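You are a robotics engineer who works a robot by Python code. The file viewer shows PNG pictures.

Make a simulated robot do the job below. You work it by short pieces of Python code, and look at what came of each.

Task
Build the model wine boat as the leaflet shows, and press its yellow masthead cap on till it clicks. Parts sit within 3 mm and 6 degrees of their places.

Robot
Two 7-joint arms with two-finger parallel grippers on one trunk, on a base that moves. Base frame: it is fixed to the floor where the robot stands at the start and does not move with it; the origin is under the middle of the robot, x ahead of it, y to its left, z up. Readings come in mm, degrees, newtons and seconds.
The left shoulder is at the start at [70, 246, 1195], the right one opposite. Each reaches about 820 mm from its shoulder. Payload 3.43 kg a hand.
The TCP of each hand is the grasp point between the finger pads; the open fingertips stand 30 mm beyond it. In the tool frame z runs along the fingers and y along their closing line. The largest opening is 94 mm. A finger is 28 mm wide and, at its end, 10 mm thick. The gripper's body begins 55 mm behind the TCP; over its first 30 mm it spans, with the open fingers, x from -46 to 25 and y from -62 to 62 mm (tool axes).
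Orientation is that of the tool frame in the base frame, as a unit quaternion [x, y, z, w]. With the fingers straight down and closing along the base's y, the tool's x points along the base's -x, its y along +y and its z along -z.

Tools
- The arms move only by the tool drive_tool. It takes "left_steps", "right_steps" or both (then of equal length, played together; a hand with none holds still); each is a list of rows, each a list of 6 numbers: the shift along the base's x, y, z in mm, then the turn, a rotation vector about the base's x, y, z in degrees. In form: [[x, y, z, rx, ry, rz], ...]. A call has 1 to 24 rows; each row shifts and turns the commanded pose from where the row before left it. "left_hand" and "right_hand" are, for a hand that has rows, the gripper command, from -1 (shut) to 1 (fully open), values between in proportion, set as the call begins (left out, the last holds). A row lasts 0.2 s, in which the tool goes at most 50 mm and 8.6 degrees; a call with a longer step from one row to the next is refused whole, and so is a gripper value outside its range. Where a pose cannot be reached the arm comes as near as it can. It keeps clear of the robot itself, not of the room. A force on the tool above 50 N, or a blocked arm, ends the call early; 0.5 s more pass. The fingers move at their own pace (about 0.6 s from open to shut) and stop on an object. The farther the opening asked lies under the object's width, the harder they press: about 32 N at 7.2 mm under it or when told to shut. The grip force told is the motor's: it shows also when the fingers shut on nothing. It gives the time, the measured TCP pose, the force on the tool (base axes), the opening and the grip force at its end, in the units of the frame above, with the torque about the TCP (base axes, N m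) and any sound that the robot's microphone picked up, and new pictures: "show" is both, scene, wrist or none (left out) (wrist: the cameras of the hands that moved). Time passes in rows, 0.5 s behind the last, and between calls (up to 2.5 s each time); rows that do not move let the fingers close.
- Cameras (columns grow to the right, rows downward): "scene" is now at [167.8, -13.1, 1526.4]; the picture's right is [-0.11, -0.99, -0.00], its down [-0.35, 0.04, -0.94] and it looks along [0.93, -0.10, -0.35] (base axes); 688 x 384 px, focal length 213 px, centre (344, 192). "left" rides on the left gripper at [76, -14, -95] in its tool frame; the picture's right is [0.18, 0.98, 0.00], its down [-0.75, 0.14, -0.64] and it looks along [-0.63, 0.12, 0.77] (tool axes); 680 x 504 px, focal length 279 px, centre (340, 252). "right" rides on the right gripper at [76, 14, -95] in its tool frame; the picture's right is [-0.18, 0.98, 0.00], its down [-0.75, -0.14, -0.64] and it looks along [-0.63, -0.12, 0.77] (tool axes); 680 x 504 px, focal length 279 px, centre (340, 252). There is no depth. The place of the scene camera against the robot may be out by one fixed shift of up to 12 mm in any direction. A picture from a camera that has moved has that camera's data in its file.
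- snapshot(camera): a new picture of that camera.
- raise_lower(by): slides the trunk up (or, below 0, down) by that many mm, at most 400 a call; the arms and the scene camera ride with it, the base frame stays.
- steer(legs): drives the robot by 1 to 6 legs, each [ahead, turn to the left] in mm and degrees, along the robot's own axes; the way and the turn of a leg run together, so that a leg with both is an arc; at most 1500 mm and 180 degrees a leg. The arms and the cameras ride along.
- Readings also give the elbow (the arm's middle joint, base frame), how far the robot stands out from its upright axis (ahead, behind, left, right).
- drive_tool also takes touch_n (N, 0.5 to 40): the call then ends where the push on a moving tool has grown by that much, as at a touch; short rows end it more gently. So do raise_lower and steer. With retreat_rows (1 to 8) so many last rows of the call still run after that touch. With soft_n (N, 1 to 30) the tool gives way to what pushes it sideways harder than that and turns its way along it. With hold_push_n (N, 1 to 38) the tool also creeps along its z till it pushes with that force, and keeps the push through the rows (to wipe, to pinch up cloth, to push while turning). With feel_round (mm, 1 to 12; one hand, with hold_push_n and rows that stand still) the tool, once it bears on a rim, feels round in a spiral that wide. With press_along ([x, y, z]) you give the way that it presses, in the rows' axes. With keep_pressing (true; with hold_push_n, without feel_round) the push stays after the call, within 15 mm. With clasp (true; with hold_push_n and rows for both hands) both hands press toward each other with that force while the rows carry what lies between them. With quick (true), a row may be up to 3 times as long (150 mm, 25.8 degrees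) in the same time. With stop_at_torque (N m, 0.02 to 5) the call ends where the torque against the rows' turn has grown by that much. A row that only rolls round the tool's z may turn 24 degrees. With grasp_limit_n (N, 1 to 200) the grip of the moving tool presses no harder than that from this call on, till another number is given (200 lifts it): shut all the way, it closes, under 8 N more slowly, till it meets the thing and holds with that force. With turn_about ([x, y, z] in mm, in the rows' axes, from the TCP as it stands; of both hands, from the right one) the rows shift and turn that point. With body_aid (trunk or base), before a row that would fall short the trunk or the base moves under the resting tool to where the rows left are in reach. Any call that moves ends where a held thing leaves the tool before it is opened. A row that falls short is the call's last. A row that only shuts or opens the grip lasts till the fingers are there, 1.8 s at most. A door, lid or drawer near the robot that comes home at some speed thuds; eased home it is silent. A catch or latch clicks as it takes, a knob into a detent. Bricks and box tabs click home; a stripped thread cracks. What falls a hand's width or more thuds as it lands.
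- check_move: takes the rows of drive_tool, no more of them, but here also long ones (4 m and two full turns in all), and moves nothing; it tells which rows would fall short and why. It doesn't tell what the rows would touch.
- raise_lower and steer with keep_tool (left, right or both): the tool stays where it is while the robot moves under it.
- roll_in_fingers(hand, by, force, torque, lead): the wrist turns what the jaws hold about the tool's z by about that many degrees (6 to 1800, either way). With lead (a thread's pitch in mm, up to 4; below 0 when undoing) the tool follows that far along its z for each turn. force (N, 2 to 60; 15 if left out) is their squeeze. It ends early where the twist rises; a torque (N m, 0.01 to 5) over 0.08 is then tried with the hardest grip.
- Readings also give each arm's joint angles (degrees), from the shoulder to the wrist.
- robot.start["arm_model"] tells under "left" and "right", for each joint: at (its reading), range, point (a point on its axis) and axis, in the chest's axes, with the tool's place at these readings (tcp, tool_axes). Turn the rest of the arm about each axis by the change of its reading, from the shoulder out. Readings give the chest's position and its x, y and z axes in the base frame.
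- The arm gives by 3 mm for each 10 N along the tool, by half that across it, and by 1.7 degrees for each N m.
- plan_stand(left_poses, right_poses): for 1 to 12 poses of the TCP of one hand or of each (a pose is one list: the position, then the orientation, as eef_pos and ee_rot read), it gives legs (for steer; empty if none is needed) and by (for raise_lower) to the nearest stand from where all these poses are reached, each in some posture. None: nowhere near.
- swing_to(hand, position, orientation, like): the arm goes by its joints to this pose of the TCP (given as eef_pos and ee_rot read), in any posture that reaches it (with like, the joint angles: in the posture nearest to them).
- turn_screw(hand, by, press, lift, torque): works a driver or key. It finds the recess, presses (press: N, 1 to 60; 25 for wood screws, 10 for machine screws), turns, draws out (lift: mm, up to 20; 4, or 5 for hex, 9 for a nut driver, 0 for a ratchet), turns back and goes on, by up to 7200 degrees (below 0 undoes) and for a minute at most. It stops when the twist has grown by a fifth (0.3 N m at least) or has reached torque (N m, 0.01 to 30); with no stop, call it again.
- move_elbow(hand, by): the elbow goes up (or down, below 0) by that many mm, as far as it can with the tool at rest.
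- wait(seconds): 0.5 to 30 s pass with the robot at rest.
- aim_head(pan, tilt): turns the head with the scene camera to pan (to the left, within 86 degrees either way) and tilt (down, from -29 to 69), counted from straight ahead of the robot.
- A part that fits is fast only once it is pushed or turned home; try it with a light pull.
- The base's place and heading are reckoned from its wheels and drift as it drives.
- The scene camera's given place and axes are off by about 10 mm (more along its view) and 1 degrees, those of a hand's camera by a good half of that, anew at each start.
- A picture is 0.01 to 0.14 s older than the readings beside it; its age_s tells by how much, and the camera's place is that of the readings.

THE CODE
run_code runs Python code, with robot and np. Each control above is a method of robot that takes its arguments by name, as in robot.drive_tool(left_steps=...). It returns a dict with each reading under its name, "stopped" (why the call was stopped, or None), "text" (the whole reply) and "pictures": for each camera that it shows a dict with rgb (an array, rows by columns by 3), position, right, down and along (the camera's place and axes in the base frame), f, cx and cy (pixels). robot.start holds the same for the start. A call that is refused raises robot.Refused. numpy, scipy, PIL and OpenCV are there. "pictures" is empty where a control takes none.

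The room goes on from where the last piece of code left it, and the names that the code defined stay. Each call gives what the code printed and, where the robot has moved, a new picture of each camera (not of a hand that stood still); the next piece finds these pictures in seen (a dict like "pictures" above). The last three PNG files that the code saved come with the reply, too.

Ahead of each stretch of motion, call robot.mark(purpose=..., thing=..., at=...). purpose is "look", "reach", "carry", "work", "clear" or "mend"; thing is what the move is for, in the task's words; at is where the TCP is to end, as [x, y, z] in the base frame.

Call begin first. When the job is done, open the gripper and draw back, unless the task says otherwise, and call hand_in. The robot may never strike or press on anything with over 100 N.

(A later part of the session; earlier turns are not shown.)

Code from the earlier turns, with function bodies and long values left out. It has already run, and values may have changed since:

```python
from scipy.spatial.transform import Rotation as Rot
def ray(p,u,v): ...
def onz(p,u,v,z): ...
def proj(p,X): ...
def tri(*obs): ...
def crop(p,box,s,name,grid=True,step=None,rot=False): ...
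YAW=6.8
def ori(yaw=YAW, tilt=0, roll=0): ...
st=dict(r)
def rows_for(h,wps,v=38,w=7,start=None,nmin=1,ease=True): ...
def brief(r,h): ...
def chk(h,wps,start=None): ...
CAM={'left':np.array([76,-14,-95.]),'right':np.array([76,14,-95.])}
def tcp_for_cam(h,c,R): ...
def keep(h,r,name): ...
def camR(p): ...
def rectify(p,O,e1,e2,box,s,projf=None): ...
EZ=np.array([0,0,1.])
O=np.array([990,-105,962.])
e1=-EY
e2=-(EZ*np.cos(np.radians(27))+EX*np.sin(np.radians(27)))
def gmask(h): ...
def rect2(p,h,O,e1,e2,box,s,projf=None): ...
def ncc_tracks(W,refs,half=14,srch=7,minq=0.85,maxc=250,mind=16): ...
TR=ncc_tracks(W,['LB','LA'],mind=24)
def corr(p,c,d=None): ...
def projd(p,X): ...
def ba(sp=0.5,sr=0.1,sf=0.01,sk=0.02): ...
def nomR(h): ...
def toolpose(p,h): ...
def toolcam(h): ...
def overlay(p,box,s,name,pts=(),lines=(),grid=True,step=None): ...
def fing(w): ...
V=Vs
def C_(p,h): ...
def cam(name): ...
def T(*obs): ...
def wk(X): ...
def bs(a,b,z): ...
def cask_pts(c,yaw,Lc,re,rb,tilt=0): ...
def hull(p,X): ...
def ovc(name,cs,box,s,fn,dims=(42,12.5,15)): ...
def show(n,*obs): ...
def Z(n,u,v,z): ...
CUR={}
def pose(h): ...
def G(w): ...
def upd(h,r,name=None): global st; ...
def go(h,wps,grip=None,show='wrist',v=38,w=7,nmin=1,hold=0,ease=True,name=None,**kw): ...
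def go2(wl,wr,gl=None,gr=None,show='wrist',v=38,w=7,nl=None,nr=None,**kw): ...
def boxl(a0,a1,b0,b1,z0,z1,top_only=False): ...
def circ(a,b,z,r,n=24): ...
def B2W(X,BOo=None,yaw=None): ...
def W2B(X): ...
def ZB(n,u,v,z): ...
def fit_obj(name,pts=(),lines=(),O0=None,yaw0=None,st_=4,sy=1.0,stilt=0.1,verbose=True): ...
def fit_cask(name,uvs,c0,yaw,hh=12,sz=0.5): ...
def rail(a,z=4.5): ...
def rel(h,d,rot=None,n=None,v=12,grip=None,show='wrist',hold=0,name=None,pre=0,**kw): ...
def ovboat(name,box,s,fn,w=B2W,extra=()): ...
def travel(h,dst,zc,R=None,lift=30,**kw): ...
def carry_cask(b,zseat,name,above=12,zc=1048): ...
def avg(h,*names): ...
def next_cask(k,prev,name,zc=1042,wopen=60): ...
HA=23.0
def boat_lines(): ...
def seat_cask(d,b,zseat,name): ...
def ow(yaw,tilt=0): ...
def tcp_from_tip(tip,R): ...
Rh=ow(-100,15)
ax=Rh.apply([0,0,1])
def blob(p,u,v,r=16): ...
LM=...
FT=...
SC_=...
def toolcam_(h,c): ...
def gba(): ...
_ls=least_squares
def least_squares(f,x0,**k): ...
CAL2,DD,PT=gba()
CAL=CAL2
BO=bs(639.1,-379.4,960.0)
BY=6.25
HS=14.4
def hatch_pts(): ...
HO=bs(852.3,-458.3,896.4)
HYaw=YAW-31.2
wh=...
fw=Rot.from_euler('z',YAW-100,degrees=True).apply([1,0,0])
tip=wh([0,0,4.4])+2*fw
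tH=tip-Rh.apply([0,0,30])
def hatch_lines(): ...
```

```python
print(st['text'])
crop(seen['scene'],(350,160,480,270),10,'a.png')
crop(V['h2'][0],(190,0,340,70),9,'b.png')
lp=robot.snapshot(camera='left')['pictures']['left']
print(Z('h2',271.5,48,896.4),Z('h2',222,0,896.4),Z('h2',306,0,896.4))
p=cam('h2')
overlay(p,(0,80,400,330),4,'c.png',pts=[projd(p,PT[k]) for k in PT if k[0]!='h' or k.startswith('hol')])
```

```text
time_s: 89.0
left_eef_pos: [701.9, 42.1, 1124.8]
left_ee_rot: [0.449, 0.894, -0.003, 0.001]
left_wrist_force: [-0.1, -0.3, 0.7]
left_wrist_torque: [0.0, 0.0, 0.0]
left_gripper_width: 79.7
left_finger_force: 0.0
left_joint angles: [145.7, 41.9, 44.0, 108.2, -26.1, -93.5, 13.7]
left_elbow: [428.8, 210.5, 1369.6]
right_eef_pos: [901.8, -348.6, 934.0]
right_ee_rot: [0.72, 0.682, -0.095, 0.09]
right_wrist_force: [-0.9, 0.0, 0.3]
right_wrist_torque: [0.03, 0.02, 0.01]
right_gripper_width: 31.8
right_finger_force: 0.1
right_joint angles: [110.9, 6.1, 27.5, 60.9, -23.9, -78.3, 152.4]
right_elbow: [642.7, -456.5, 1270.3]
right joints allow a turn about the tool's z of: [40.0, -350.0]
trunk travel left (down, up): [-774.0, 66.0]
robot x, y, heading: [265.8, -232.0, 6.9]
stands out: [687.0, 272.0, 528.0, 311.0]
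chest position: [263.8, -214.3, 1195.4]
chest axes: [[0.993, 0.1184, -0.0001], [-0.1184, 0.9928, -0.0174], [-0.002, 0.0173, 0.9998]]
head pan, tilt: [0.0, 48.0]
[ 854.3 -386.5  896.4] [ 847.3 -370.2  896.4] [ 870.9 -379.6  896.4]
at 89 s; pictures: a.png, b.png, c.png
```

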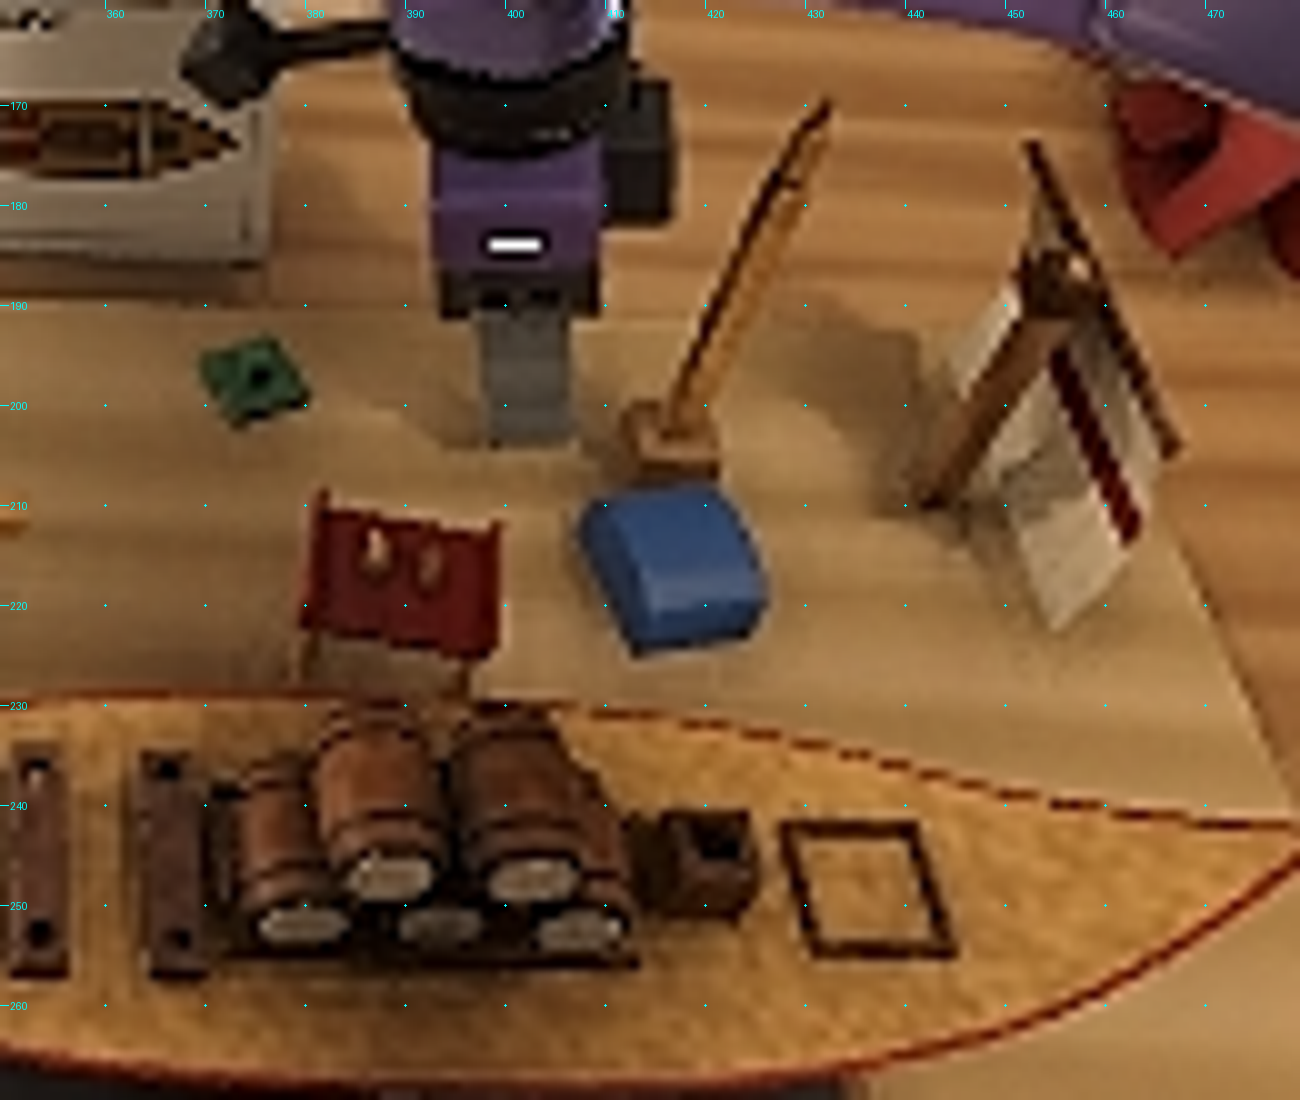

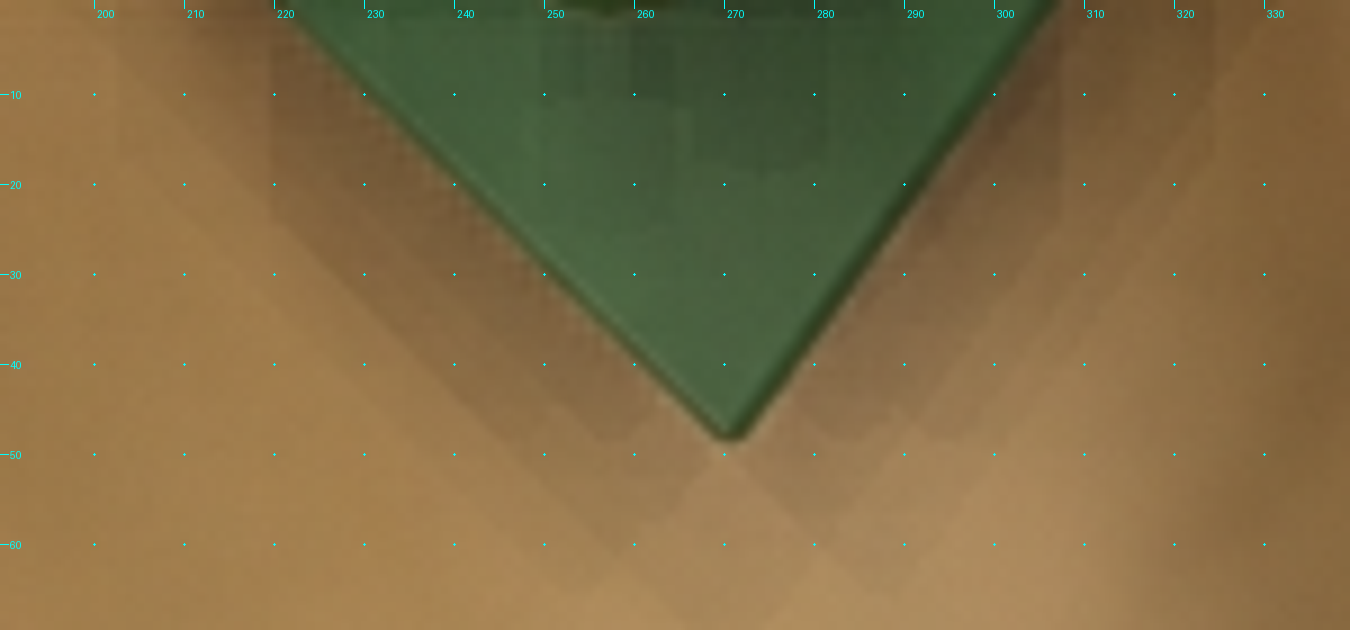

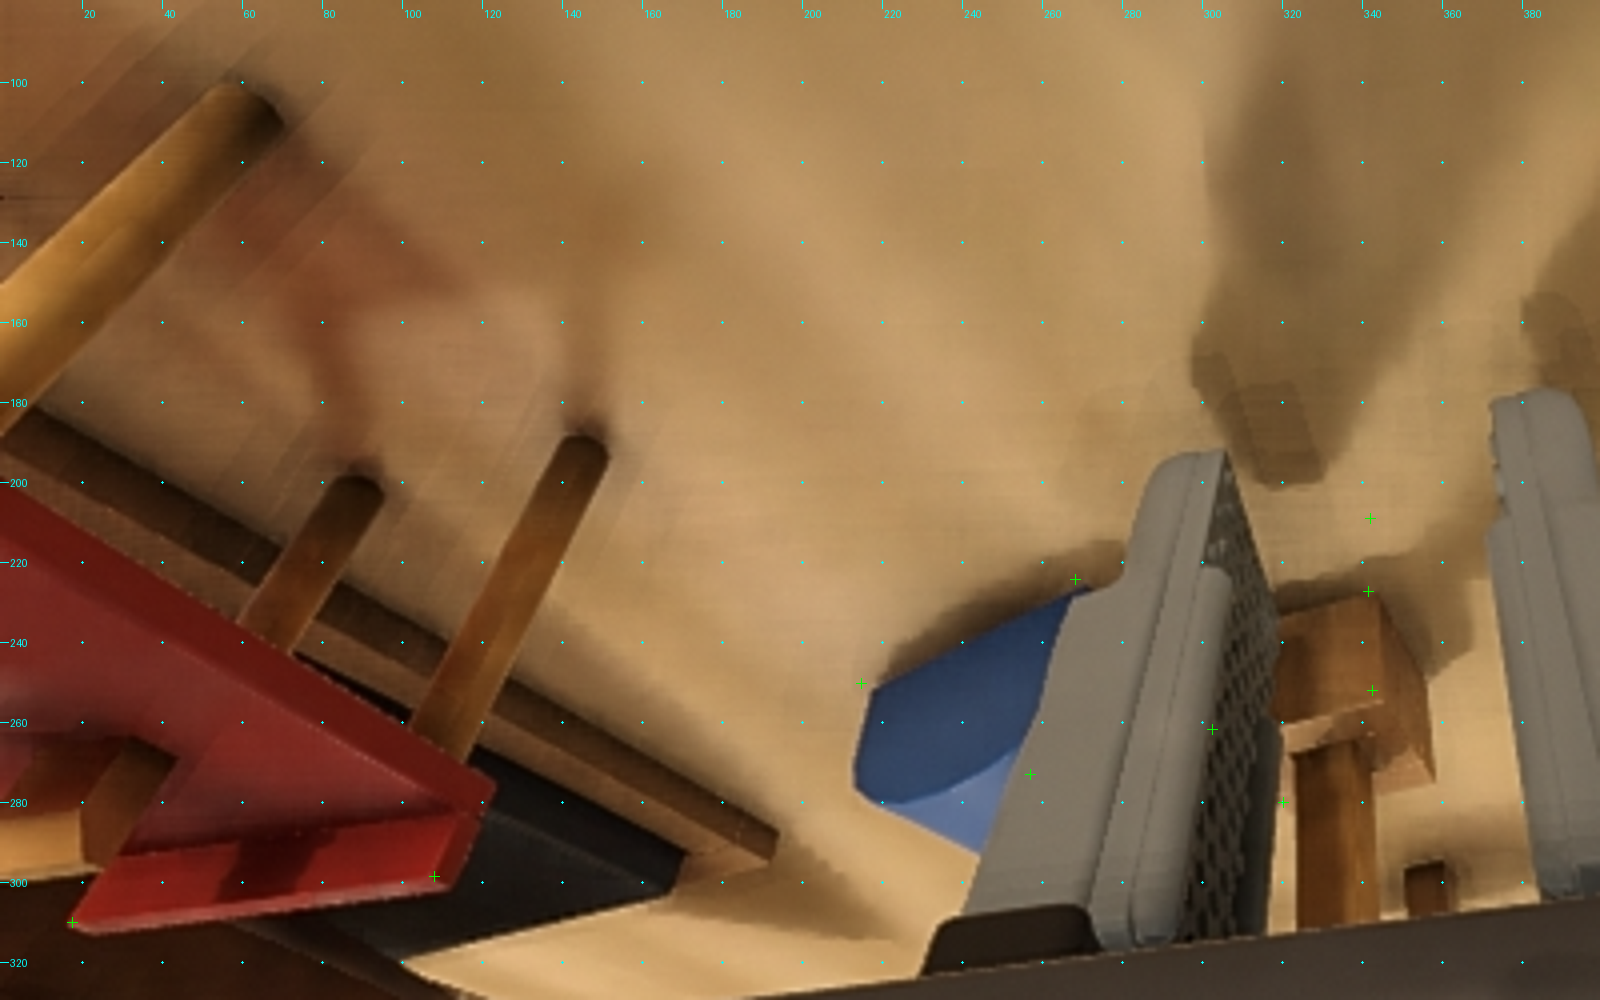

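```python
HO=bs(861.2,-368.3,896.4);HYaw=YAW+22.8
Rv=ow(22.8-90)
robot.mark(purpose="mend",thing="green hatch",at=list(HO+31*EZ))
s=wk(CUR['right'][0])
r=go('right',[(bs(s[0]+1,s[1]+12,s[2]+22),Rh),(bs(860,-385,966),ow(-72,2)),(HO+50*EZ,Rv)],v=25,hold=1,name='h3')
overlay(cam('h3'),(260,120,430,260),8,'a.png',lines=[projd(cam('h3'),B2W(l,HO,HYaw)) for l in hatch_lines()])
```

```text
h3 t=91.2 wk [ 861.1 -366.1  947.7] rep-cam [-1.   0.5 -0.3] zax [-0.12, 0.19] yaw -60.44 F [0.4 0.3 0.1] T [-0.01, 0.02, -0.05] w 31.8 gf 0.0 stop None
at 91 s; pictures: scene, right, a.png
```

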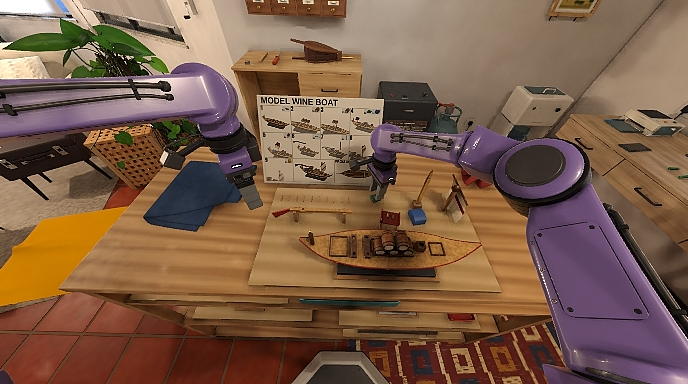

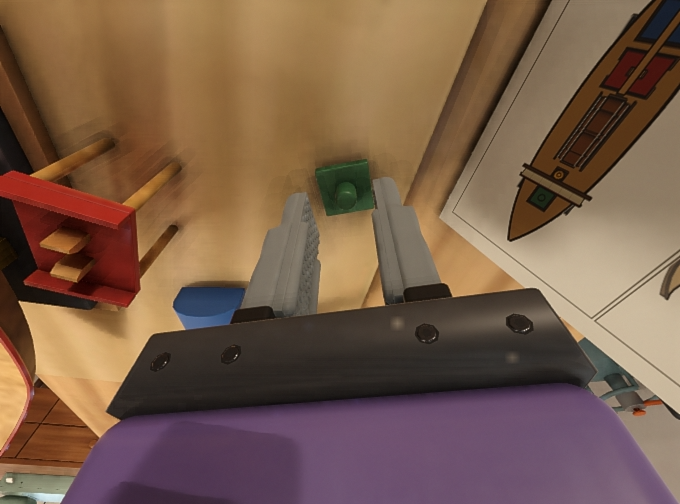

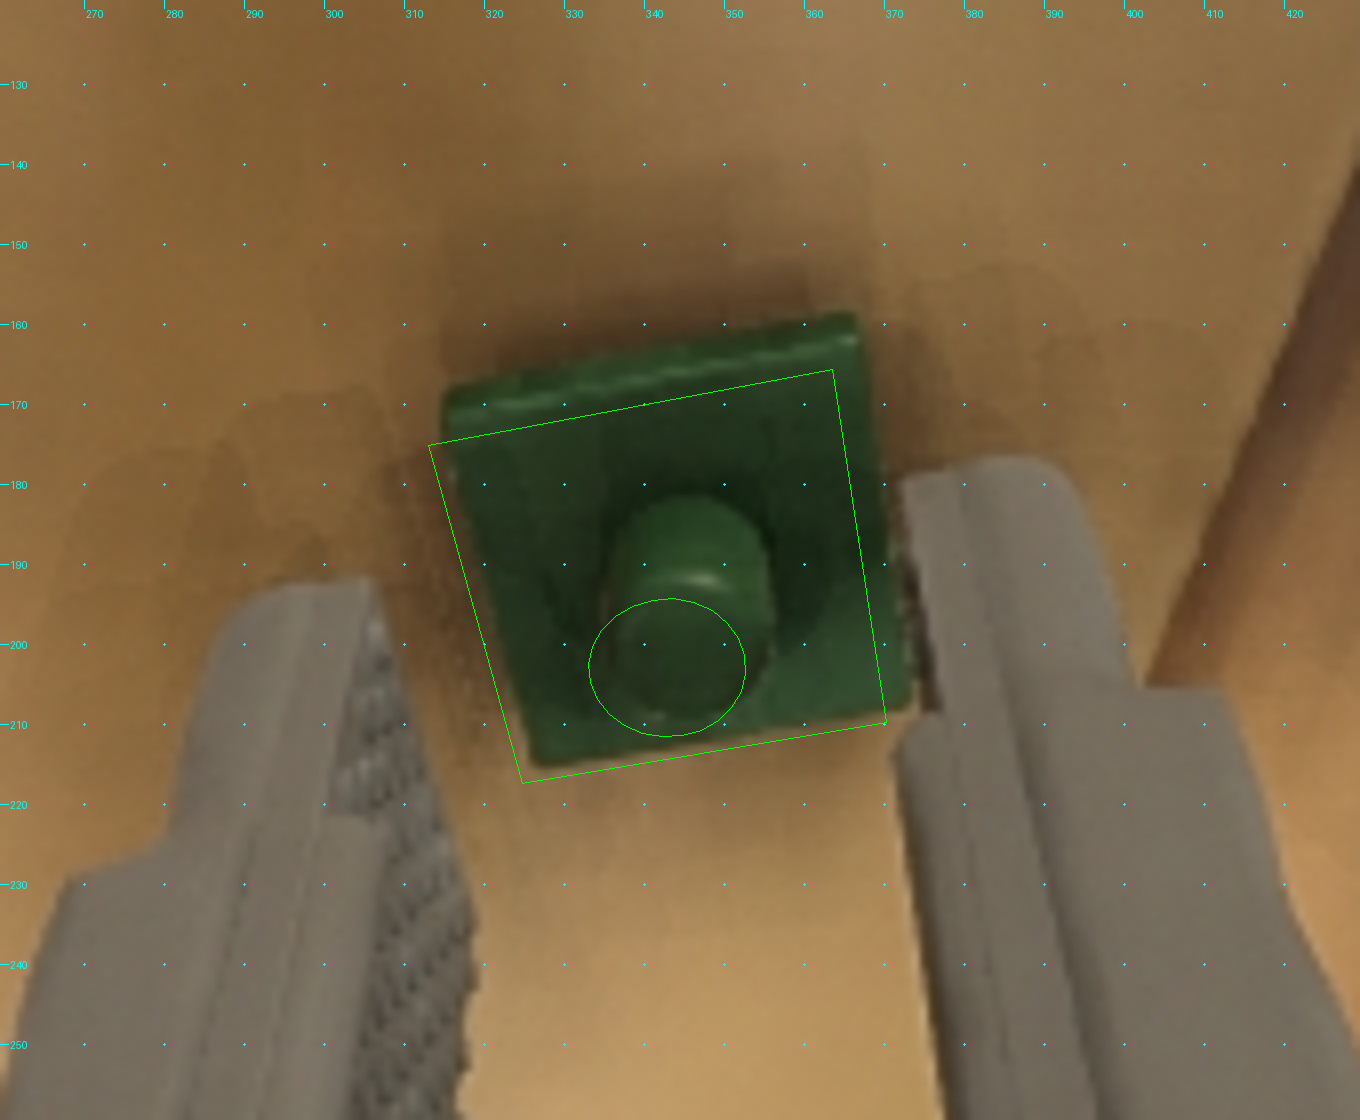

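```python
HS=14.8
wh,xf=fit_obj('h3',pts=list(zip(hatch_pts(),[(366.8,161.5),(314.5,171.5),(326,215.7),(374,208),(345.8,199.8)])),O0=HO,yaw0=HYaw,st_=1.5)
d=wk(wh([0,0,32.2])-CUR['right'][0]);print(d)
r=rel('right',[[d[0],d[1],-8],[0,0,d[2]+8]],v=5,touch_n=4,hold=1,name='h4')
overlay(cam('h4'),(260,140,430,280),7,'a.png',lines=[projd(cam('h4'),wh(l)) for l in hatch_lines()])
```

```text
fit [1.01, 2.23, 0.19, -89.73, -0.01, -0.0] res px [0.1, -0.1, -0.0, 0.2, 0.7, -0.0, -0.3, -0.4, -0.3, 0.4]
[  1.1  -0.  -18.9]
h4 t=93.5 wk [ 862.8 -363.8  926.4] rep-cam [-1.7 -2.6  2.1] zax [-0.17, 0.25] yaw -60.49 F [0.3 0.1 1.1] T [0.01, -0.01, -0.03] w 31.8 gf 0.0 stop None
at 94 s; pictures: scene, right, a.png
```

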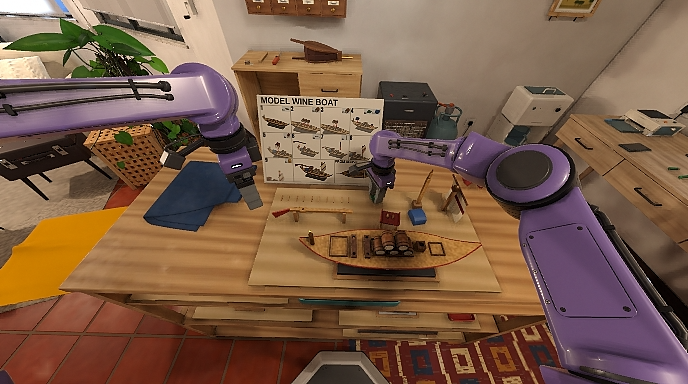

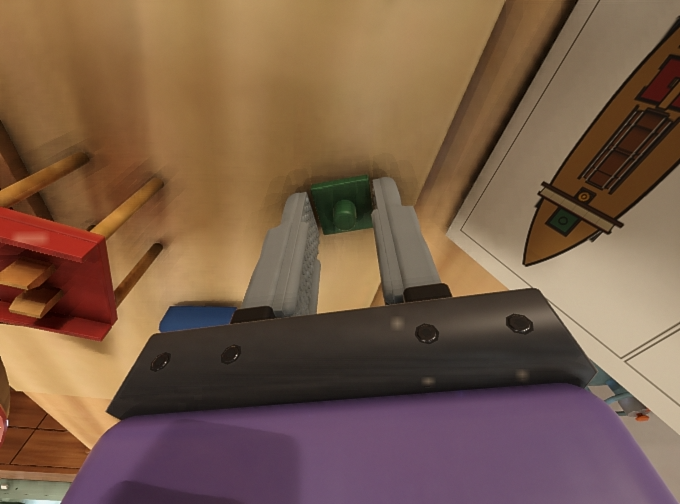

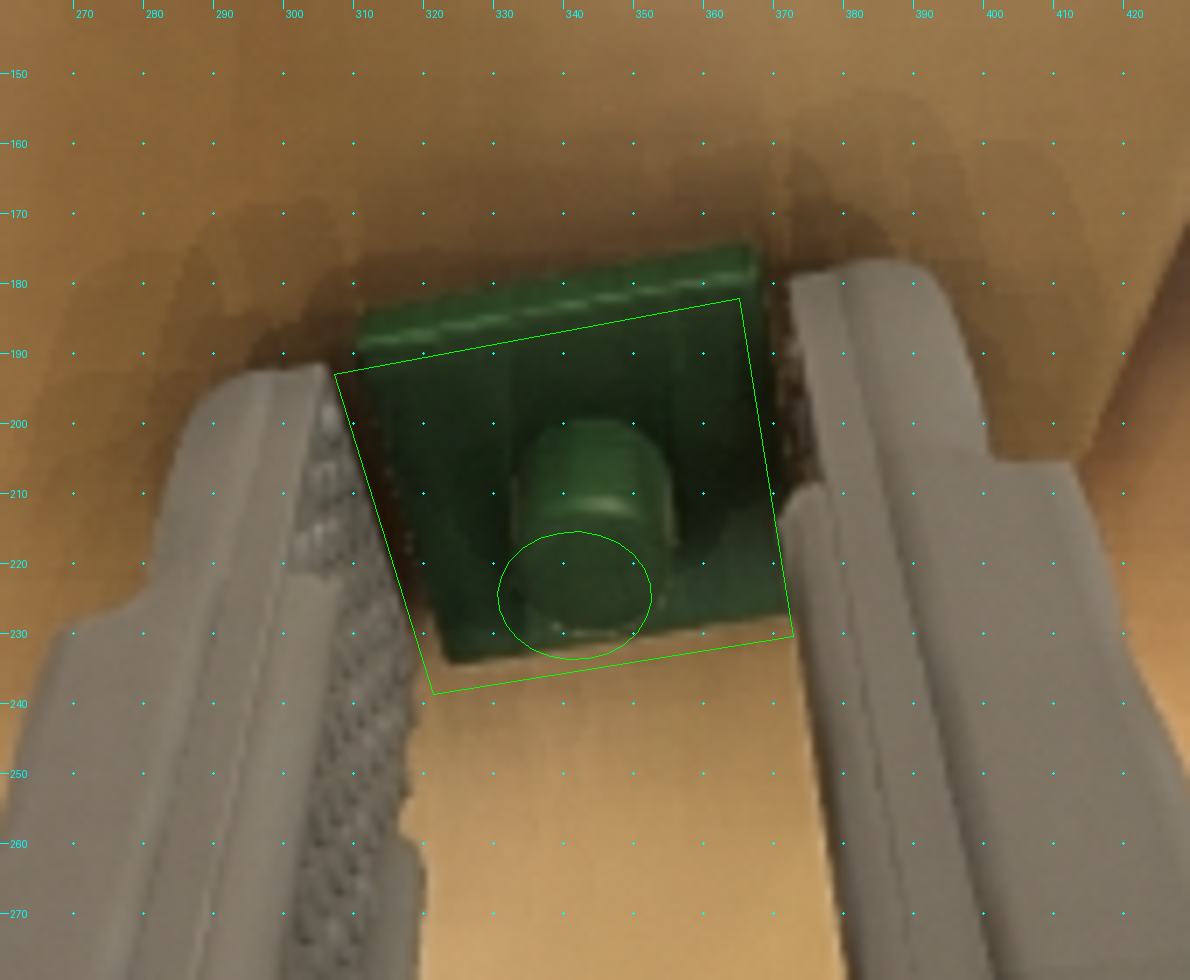

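```python
def intool(name,X):
    p,h=V[name];t,Rr=toolpose(p,h);return Rr.inv().apply(np.array(X)-t)
HYaw-=90
wh,xf=fit_obj('h4',pts=list(zip(hatch_pts(),[(367.8,178.3),(310,189),(323,234.7),(375.3,226.5),(344.3,220.5)]))[:3]+[([0,0,11.5],(344.3,220.5))],lines=[([HS,HS,0],[HS,-HS,0],[(370,227.5)]),([HS,HS,0],[-HS,HS,0],[(370,195)])],O0=wh([0,0,0]),yaw0=HYaw,st_=3)
q=intool('h4',wh([0,0,0]));print('plate top centre in tool',q)
if q[2]>30.7:
    robot.mark(purpose="reach",thing="green hatch",at=list(CUR['right'][0]))
    r=go('right',[],grip=-1,hold=1,grasp_limit_n=10,name='h5')
    crop(V['h5'][0],(280,150,410,260),9,'a.png')
```

```text
fit [0.92, 1.41, -1.97, -0.22, -0.0, 0.0] res px [-0.1, 0.1, -0.1, -0.3, 0.4, 0.1, -0.3, 0.1, 0.0, -0.1]
plate top centre in tool [-1.1 -0.  31.8]
h5 t=95.5 wk [ 862.3 -366.2  928.9] rep-cam [-1.1 -0.6  0.1] zax [-0.15, -0.08] yaw -60.47 F [-1.1 -0.1  1.1] T [-0.04, -0.02, -0.01] w 10.8 gf 11.1 stop None
at 95 s; pictures: scene, right, a.png
```

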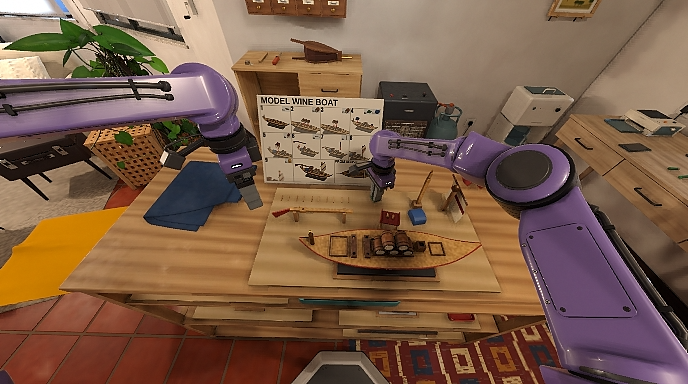

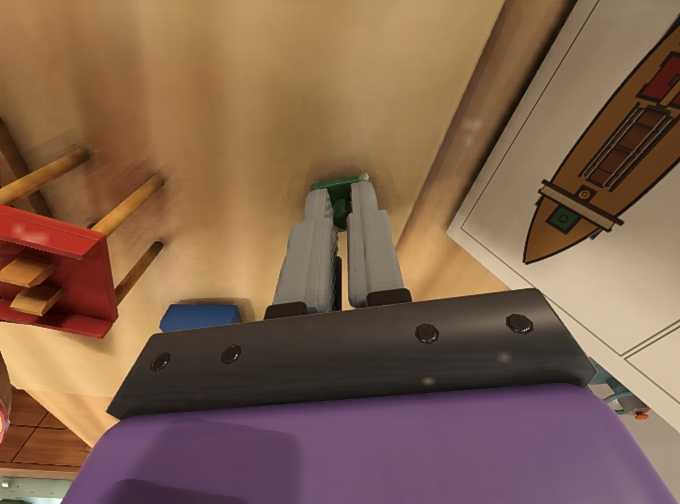

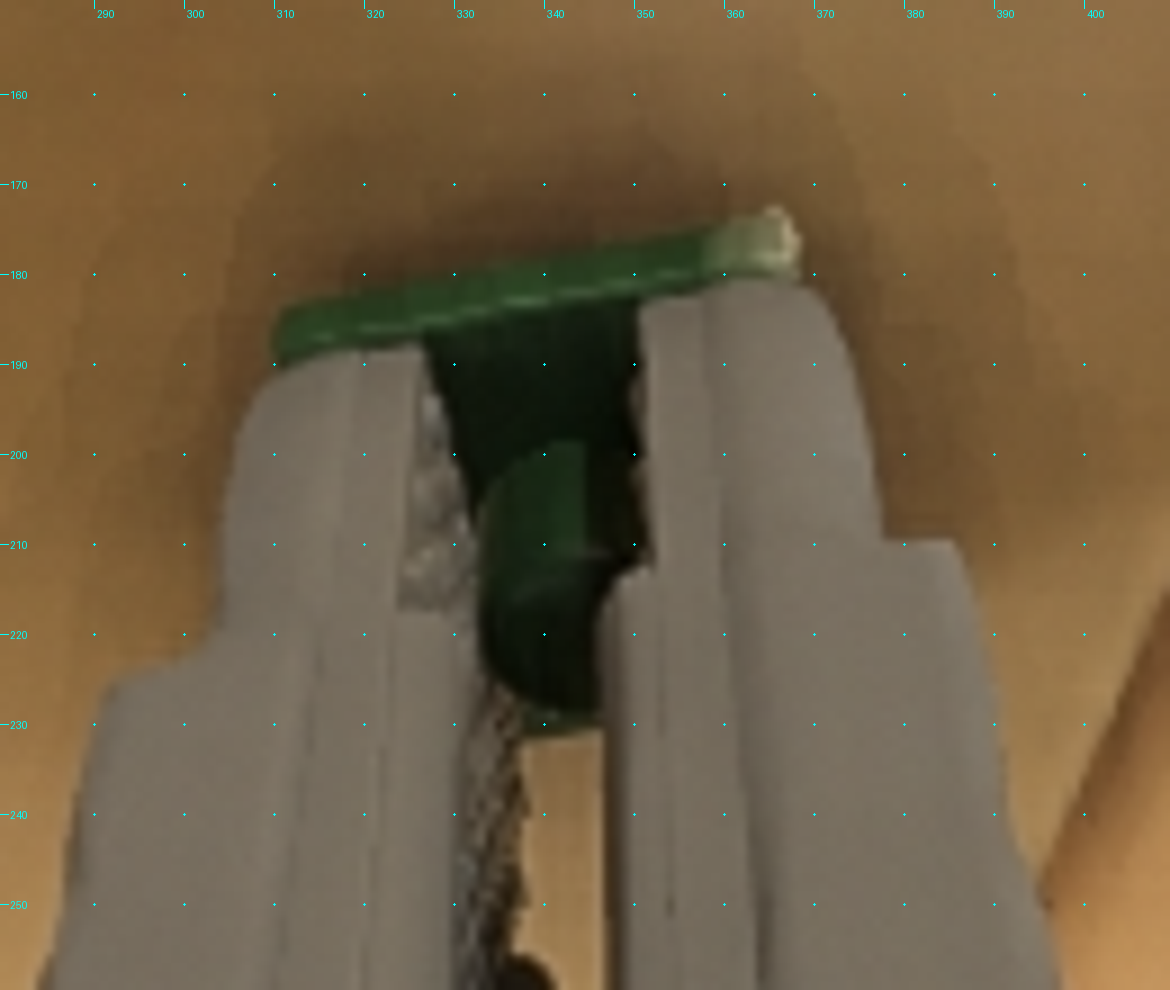

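```python
avg('right','h4','h5')
HH=np.array([-1.1,0,31.8]);R0=ori(BY)
HB=-114.7
dst=B2W([0,HB,4.2+16])-R0.apply(HH)
s=wk(CUR['right'][0])
wr=[(bs(s[0],s[1],s[2]+45),Rv),(bs(815,-372,1040),ow(-52)),(bs(735,-405,1066),ow(-28)),(bs(655,-485,1058),R0),(dst+20*EZ,R0),(dst,R0)]
chk('right',wr)
robot.mark(purpose="carry",thing="green hatch",at=list(dst-16*EZ))
r=go('right',wr,v=35,hold=1,name='h6')
def boat_lines():
    L=[]
    for b in (51,17,-17,-51): L+=boxl(-12,12,b-1.25,b+1.25,0,14,True)
    for s in (-1,1): L+=boxl(s*21,s*24,-52,52,0,4,True)
    for b in (65,99):
        L+=boxl(-31,31,b-7,b+7,0,10,True)+[circ(s*HA,b,10,3.75) for s in (-1,1)]
    return L+boxl(-18.2,18.2,HB-18.2,HB+18.2,0,3.8,True)+boxl(-10.3,10.3,-69.5-10.3,-69.5+10.3,0,23,True)
def ovboat(name,box,s,fn,w=B2W,extra=()):
    p=cam(name);overlay(p,box,s,fn,lines=[projd(p,w(l)) for l in boat_lines()]+list(extra))
ovboat('h6',(280,120,500,250),7,'a.png')
```

```text
avg [ 861.8 -365.8  927.7]
every row is in reach
h6 t=99.4 wk [ 636.  -494.1 1010.7] rep-cam [ 1.5 -0.4  1.2] zax [-0.2, 0.19] yaw 6.38 F [-0.6 -0.8 -0.2] T [-0.04, 0.0, 0.01] w 10.8 gf 10.5 stop None
at 99 s; pictures: scene, right, a.png
```

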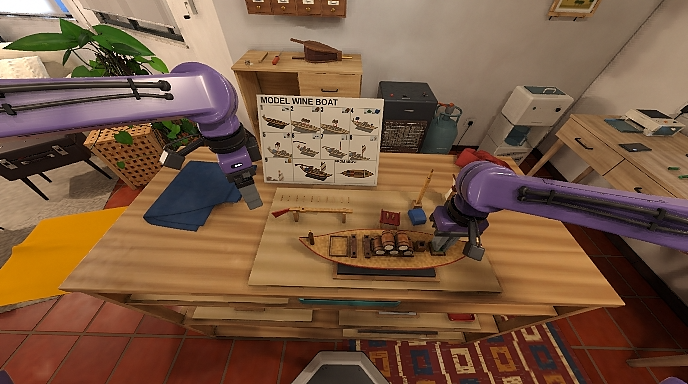

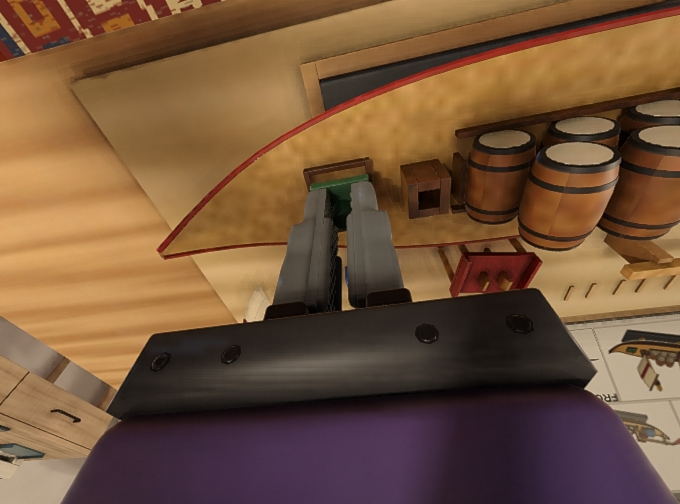

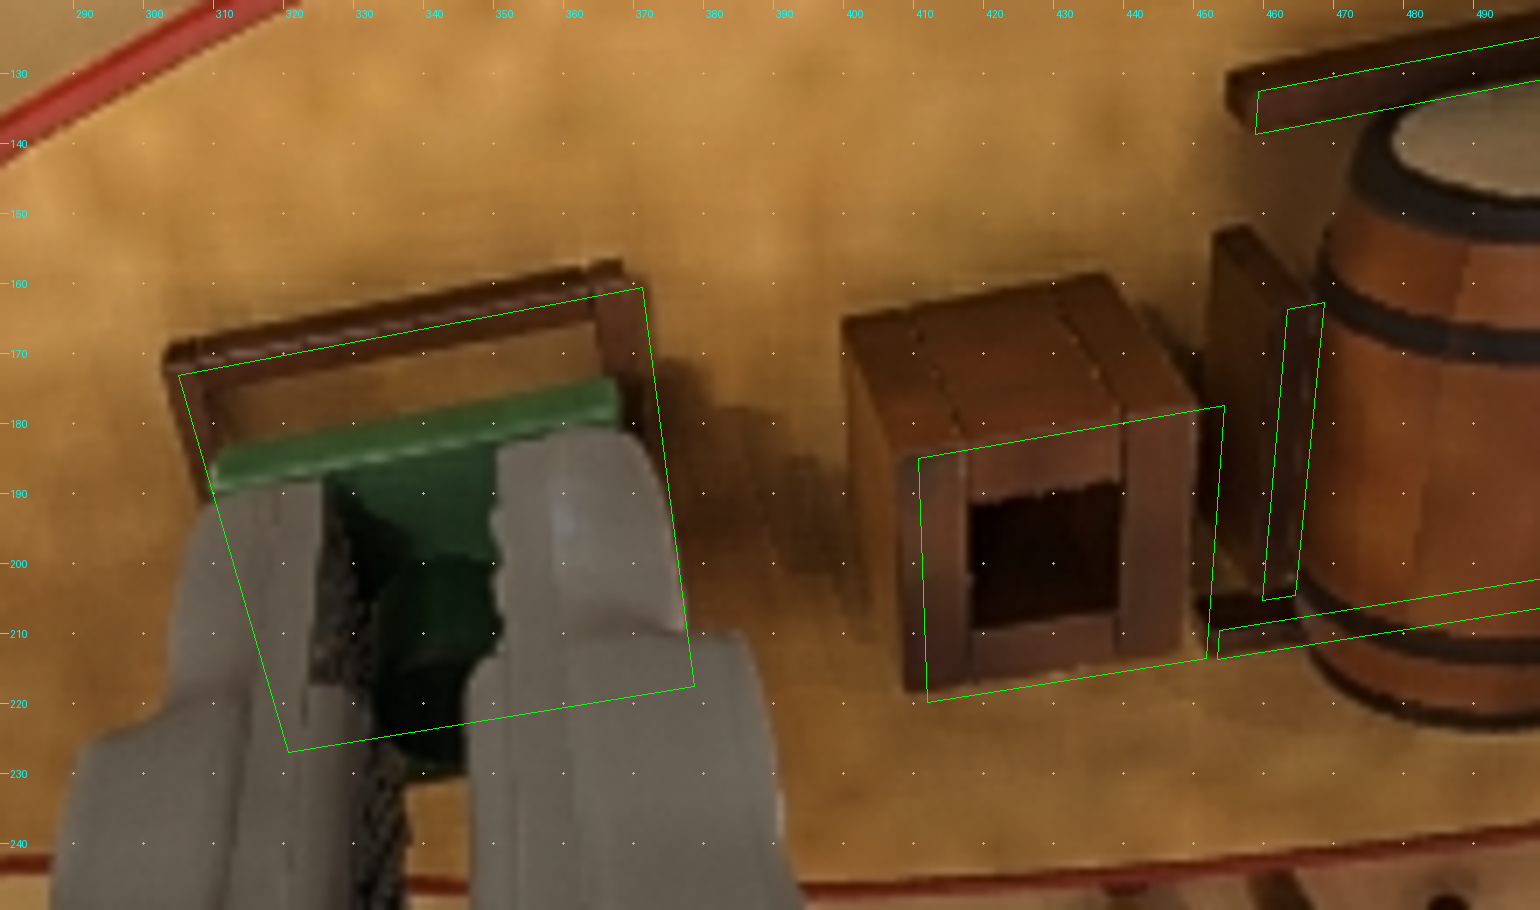

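```python
SB=-69.5;SH=22.8
def sockpts(): return [[-10.2,SB-10.2,SH],[-10.2,SB+10.2,SH],[10.2,SB-10.2,SH],[10.2,SB+10.2,SH],[-10.2,SB-10.2,0],[-10.2,SB+10.2,0]]
def frpts(): return [[-18.2,HB-18.2,3.7],[-18.2,HB+18.2,3.7],[-15.3,HB-15.3,3.7],[-15.3,HB+15.3,3.7]]
w,xf=fit_obj('h6',pts=list(zip(sockpts()+frpts(),[(407.7,184.5),(450.7,176.8),(408.8,218.3),(448.5,212),(399.7,165),(437.3,158.3),(303,172),(370.5,159.5),(308.8,176),(364.3,165.7)])),st_=1.5,sy=0.3)
t,Rr=CUR['right'];d=wk(w([0,HB,4.2])-(t+Rr.apply(HH)));print(d)
r=rel('right',[d[0],d[1],d[2]+6.5],v=4,hold=1,name='h7')
crop(V['h7'][0],(290,150,470,240),9,'a.png')
```

```text
fit [-0.08, -1.32, -1.14, -0.11, 0.0, 0.01] res px [-0.0, -0.5, -0.2, -0.3, 0.4, 0.1, -0.1, 0.2, 0.5, 0.2, 0.7, 0.0, -0.2, 0.0, -1.9, 0.1, 0.5, -0.0, -0.3, 0.1]
[  0.7  -1.4 -15.8]
h7 t=100.4 wk [ 638.5 -495.6 1003. ] rep-cam [-1.2  0.4  0.8] zax [0.02, 0.23] yaw 6.39 F [-0.2 -0.4 -1.3] T [0.01, -0.01, 0.01] w 10.8 gf 10.9 stop None
at 100 s; pictures: scene, right, a.png
```

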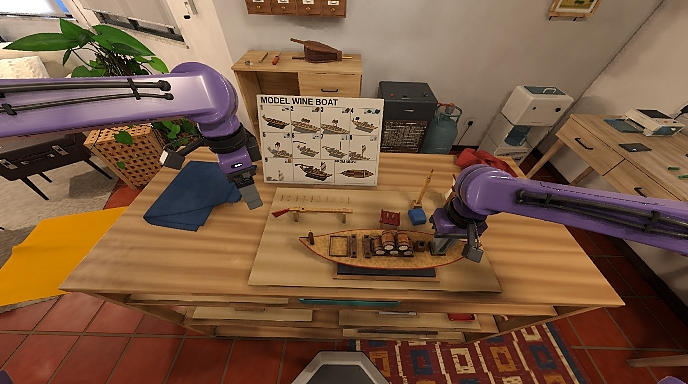

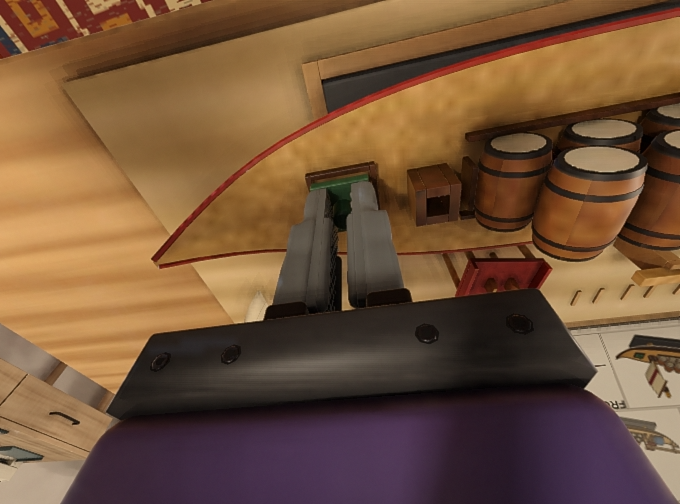

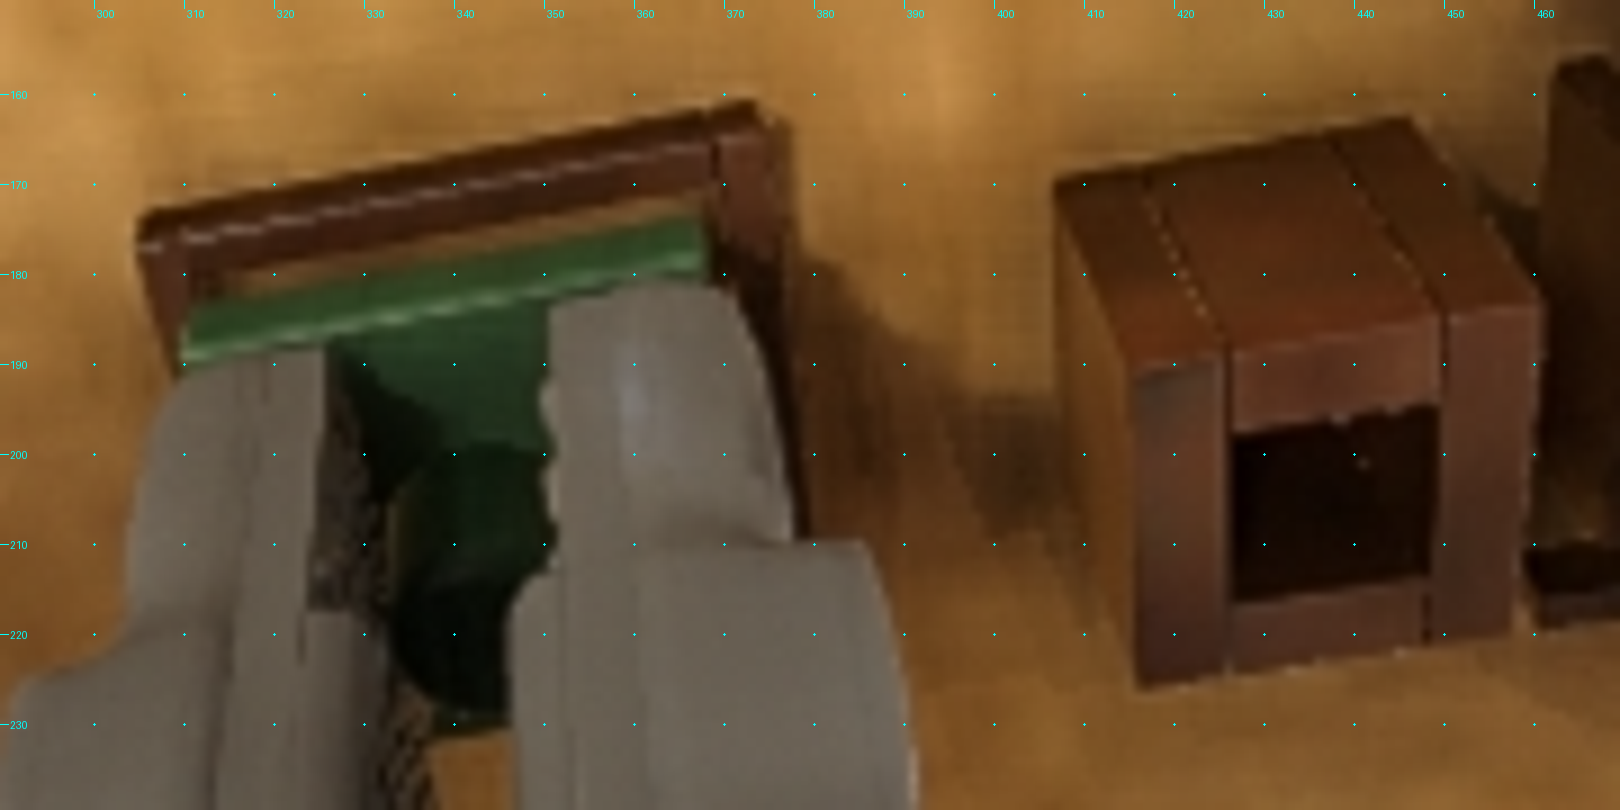

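```python
def frpts(): return [[-18.3,HB-18.3,3.7],[-18.3,HB+18.3,3.7],[-15.3,HB-15.3,3.7],[-15.3,HB+15.3,3.7]]
w,xf=fit_obj('h7',pts=list(zip(sockpts()+frpts(),[(415.2,190.7),(460.7,182.7),(416,226),(457.5,220),(406.7,169.8),(446,162.7),(304.7,177),(376,164),(310.8,181.2),(369.2,170.5)])),st_=2,sy=0.3)
t,Rr=CUR['right'];d=wk(w([0,HB,4.2])-(t+Rr.apply(HH)));print(d)
print('hatch corners in picture',projd(cam('h7'),t+Rr.apply(HH+np.array([[HS,-HS,0],[HS,HS,0],[HS,-HS,4.2],[HS,HS,4.2]]))))
if np.abs(d[:2]).max()<1.6:
    r=rel('right',[[d[0],d[1],-1],[0,0,d[2]+1-2.5]],v=1.5,touch_n=3.5,name='h8')
    crop(V['h8'][0],(290,150,470,240),9,'a.png')
```

```text
fit [2.07, -0.69, -0.49, -0.12, 0.01, 0.01] res px [0.2, -0.2, 0.1, 0.1, 0.3, -0.1, -0.0, -0.4, -0.1, 0.2, 0.4, 0.1, -0.3, -0.0, -2.0, 0.1, 0.6, -0.0, -0.3, 0.2]
[ 0.2  0.6 -7.5]
hatch corners in picture [[309.9 188.9]
 [367.7 178.4]
 [310.6 185.1]
 [367.1 174.7]]
h8 t=102.5 wk [ 637.2 -494.7  995.9] rep-cam [ 0.8 -0.   1.2] zax [0.05, 0.17] yaw 6.38 F [ 1.  -1.5  3.1] T [0.0, 0.01, -0.01] w 10.8 gf 11.0 stop stopped in row 7 (right hand): the force on the tool changed by as much as was asked; the commanded pose now lies on the row's line, as far along as the tool got
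    stopped in row 7 (right hand): the force on the tool changed by as much as was asked; the commanded pose now lies on the row's line, as far along as the tool got
at 102 s; pictures: scene, right, a.png
```

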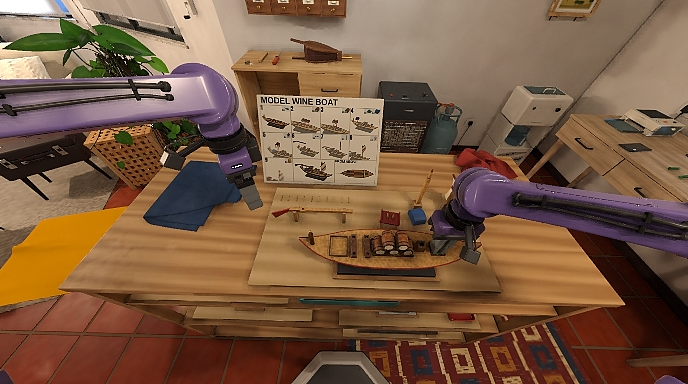

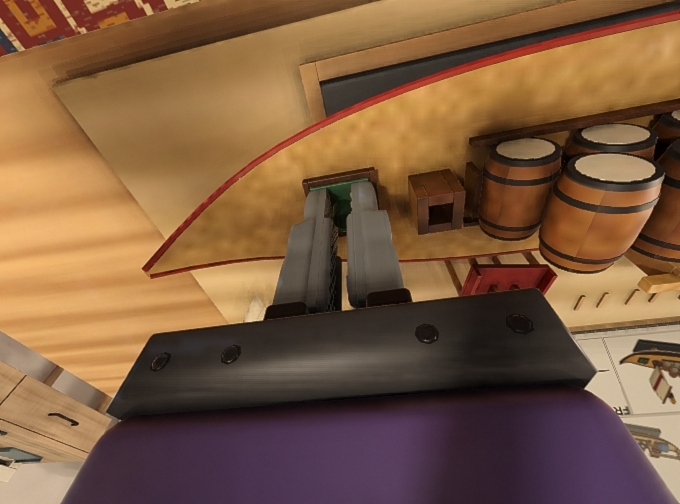

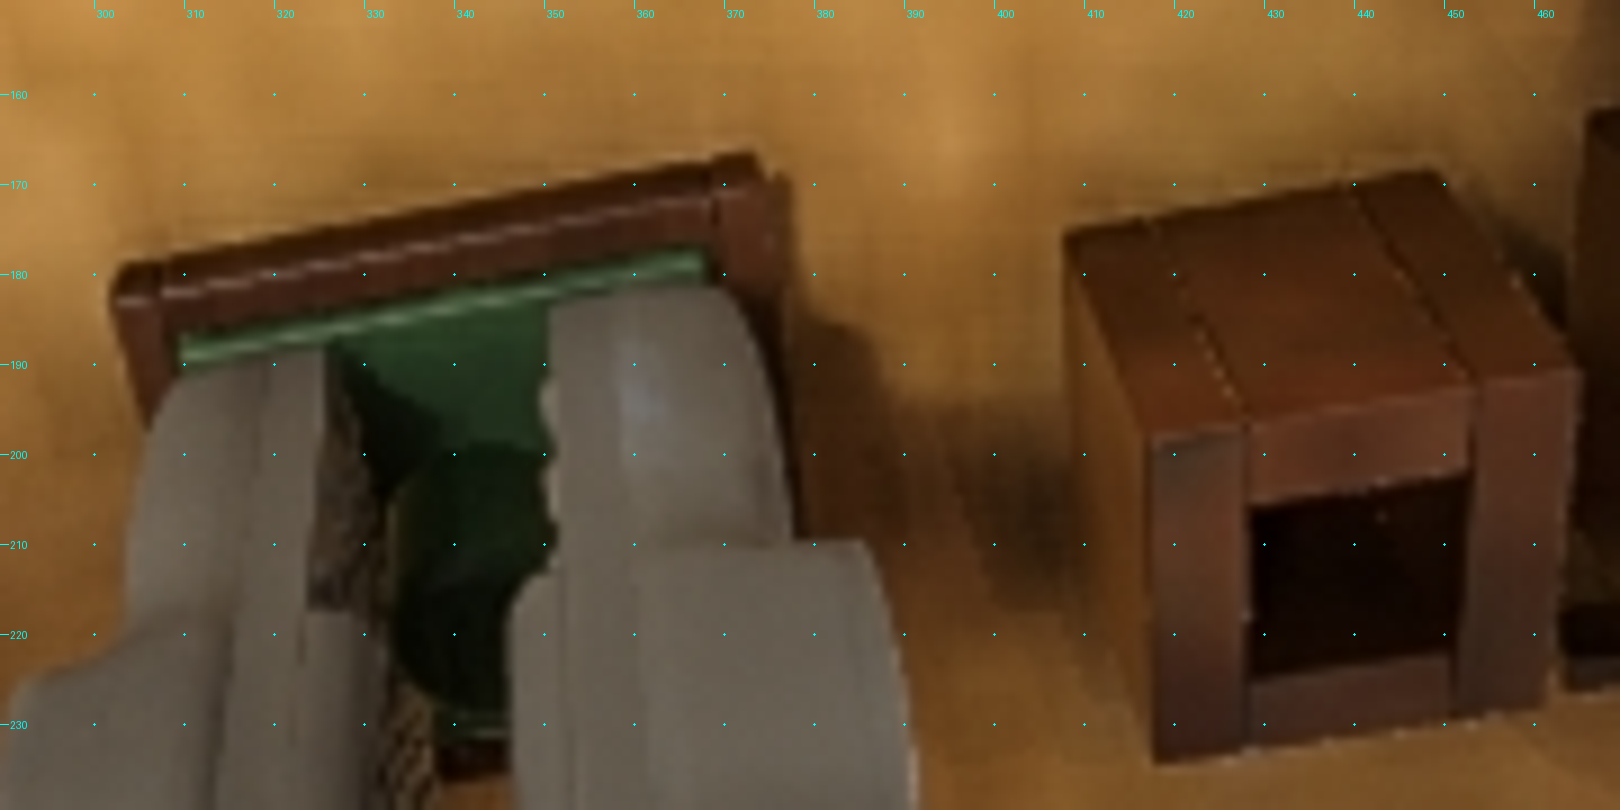

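```python
CO=bs(779.9,-491.4,892.3);CY=YAW+10.2;RC_=Rot.from_euler('z',CY,degrees=True)
def camD(n): 
    p,h=V[n];return corr(p,CAL[h],DD.get(n))
def onplane(p,u,v,O_,n_):
    o,d=ray(p,u,v);return o+d*((O_-o)@n_)/(d@n_)
nn=RC_.apply([0,1,0])
for n,qs in (('k1c',[(440,219.5),(448,231.5),(465,235.5),(482,235.5),(496,229),(489,218.5)]),('h1',[(251,198.3),(248.3,211),(255,214.5),(270,210),(283,199),(292,185),(293.7,174.3)]),('L1',[(109,84),(98.5,90),(99.5,100),(106,115),(117,129),(128.3,127)])):
    print(n,[np.round(RC_.inv().apply(onplane(camD(n),u,v,CO+20*nn,nn)-CO)[[0,2]],1).tolist() for u,v in qs])
def ZD(n,u,v,z): return W2B(onz(camD(n),u,v,BO[2]+z))
print('cabin frame outer',[ZD('R1',*q,4) for q in [(598.5,104.5),(649,96.5),(624,150.7),(580,157.3)]],[ZD('L1',*q,4) for q in [(280,41.5),(331,52.5)]],ZD('k3c',434,25,4))
print('cabin frame inner',[ZD('R1',*q,4) for q in [(601.5,107.3),(644,101),(622,148.5),(583.5,155)]],[ZD('L1',*q,4) for q in [(285.5,38.5),(327.5,47.5)]],ZD('k3c',432,15.5,4))
```

```text
k1c [[-25.1, 0.7], [-23.3, 21.2], [-9.5, 27.9], [6.1, 28.4], [23.4, 18.5], [24.1, 0.4]]
h1 [[-24.9, 0.4], [-25.1, 16.0], [-15.4, 25.1], [2.0, 29.1], [15.1, 24.1], [23.6, 12.9], [24.5, 0.3]]
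L1 [[-24.3, 0.1], [-21.9, 21.6], [-12.8, 27.6], [2.8, 29.2], [20.6, 22.9], [24.4, 1.5]]
cabin frame outer [array([-28.2, 114.6,   4. ]), array([-26.8, 161.4,   4. ]), array([ 29. , 161.7,   4. ]), array([ 28.1, 115.6,   4. ])] [array([ 29.3, 115.3,   4. ]), array([ 29. , 162.1,   4. ])] [ 28.  114.3   4. ]
cabin frame inner [array([-24.7, 118.6,   4. ]), array([-23.2, 158.5,   4. ]), array([ 25.8, 158.4,   4. ]), array([ 26. , 118.6,   4. ])] [array([ 26.3, 120.1,   4. ]), array([ 25.9, 158.3,   4. ])] [ 26.1 116.9   4. ]
at 102 s; pictures: none, as the robot has not moved
```

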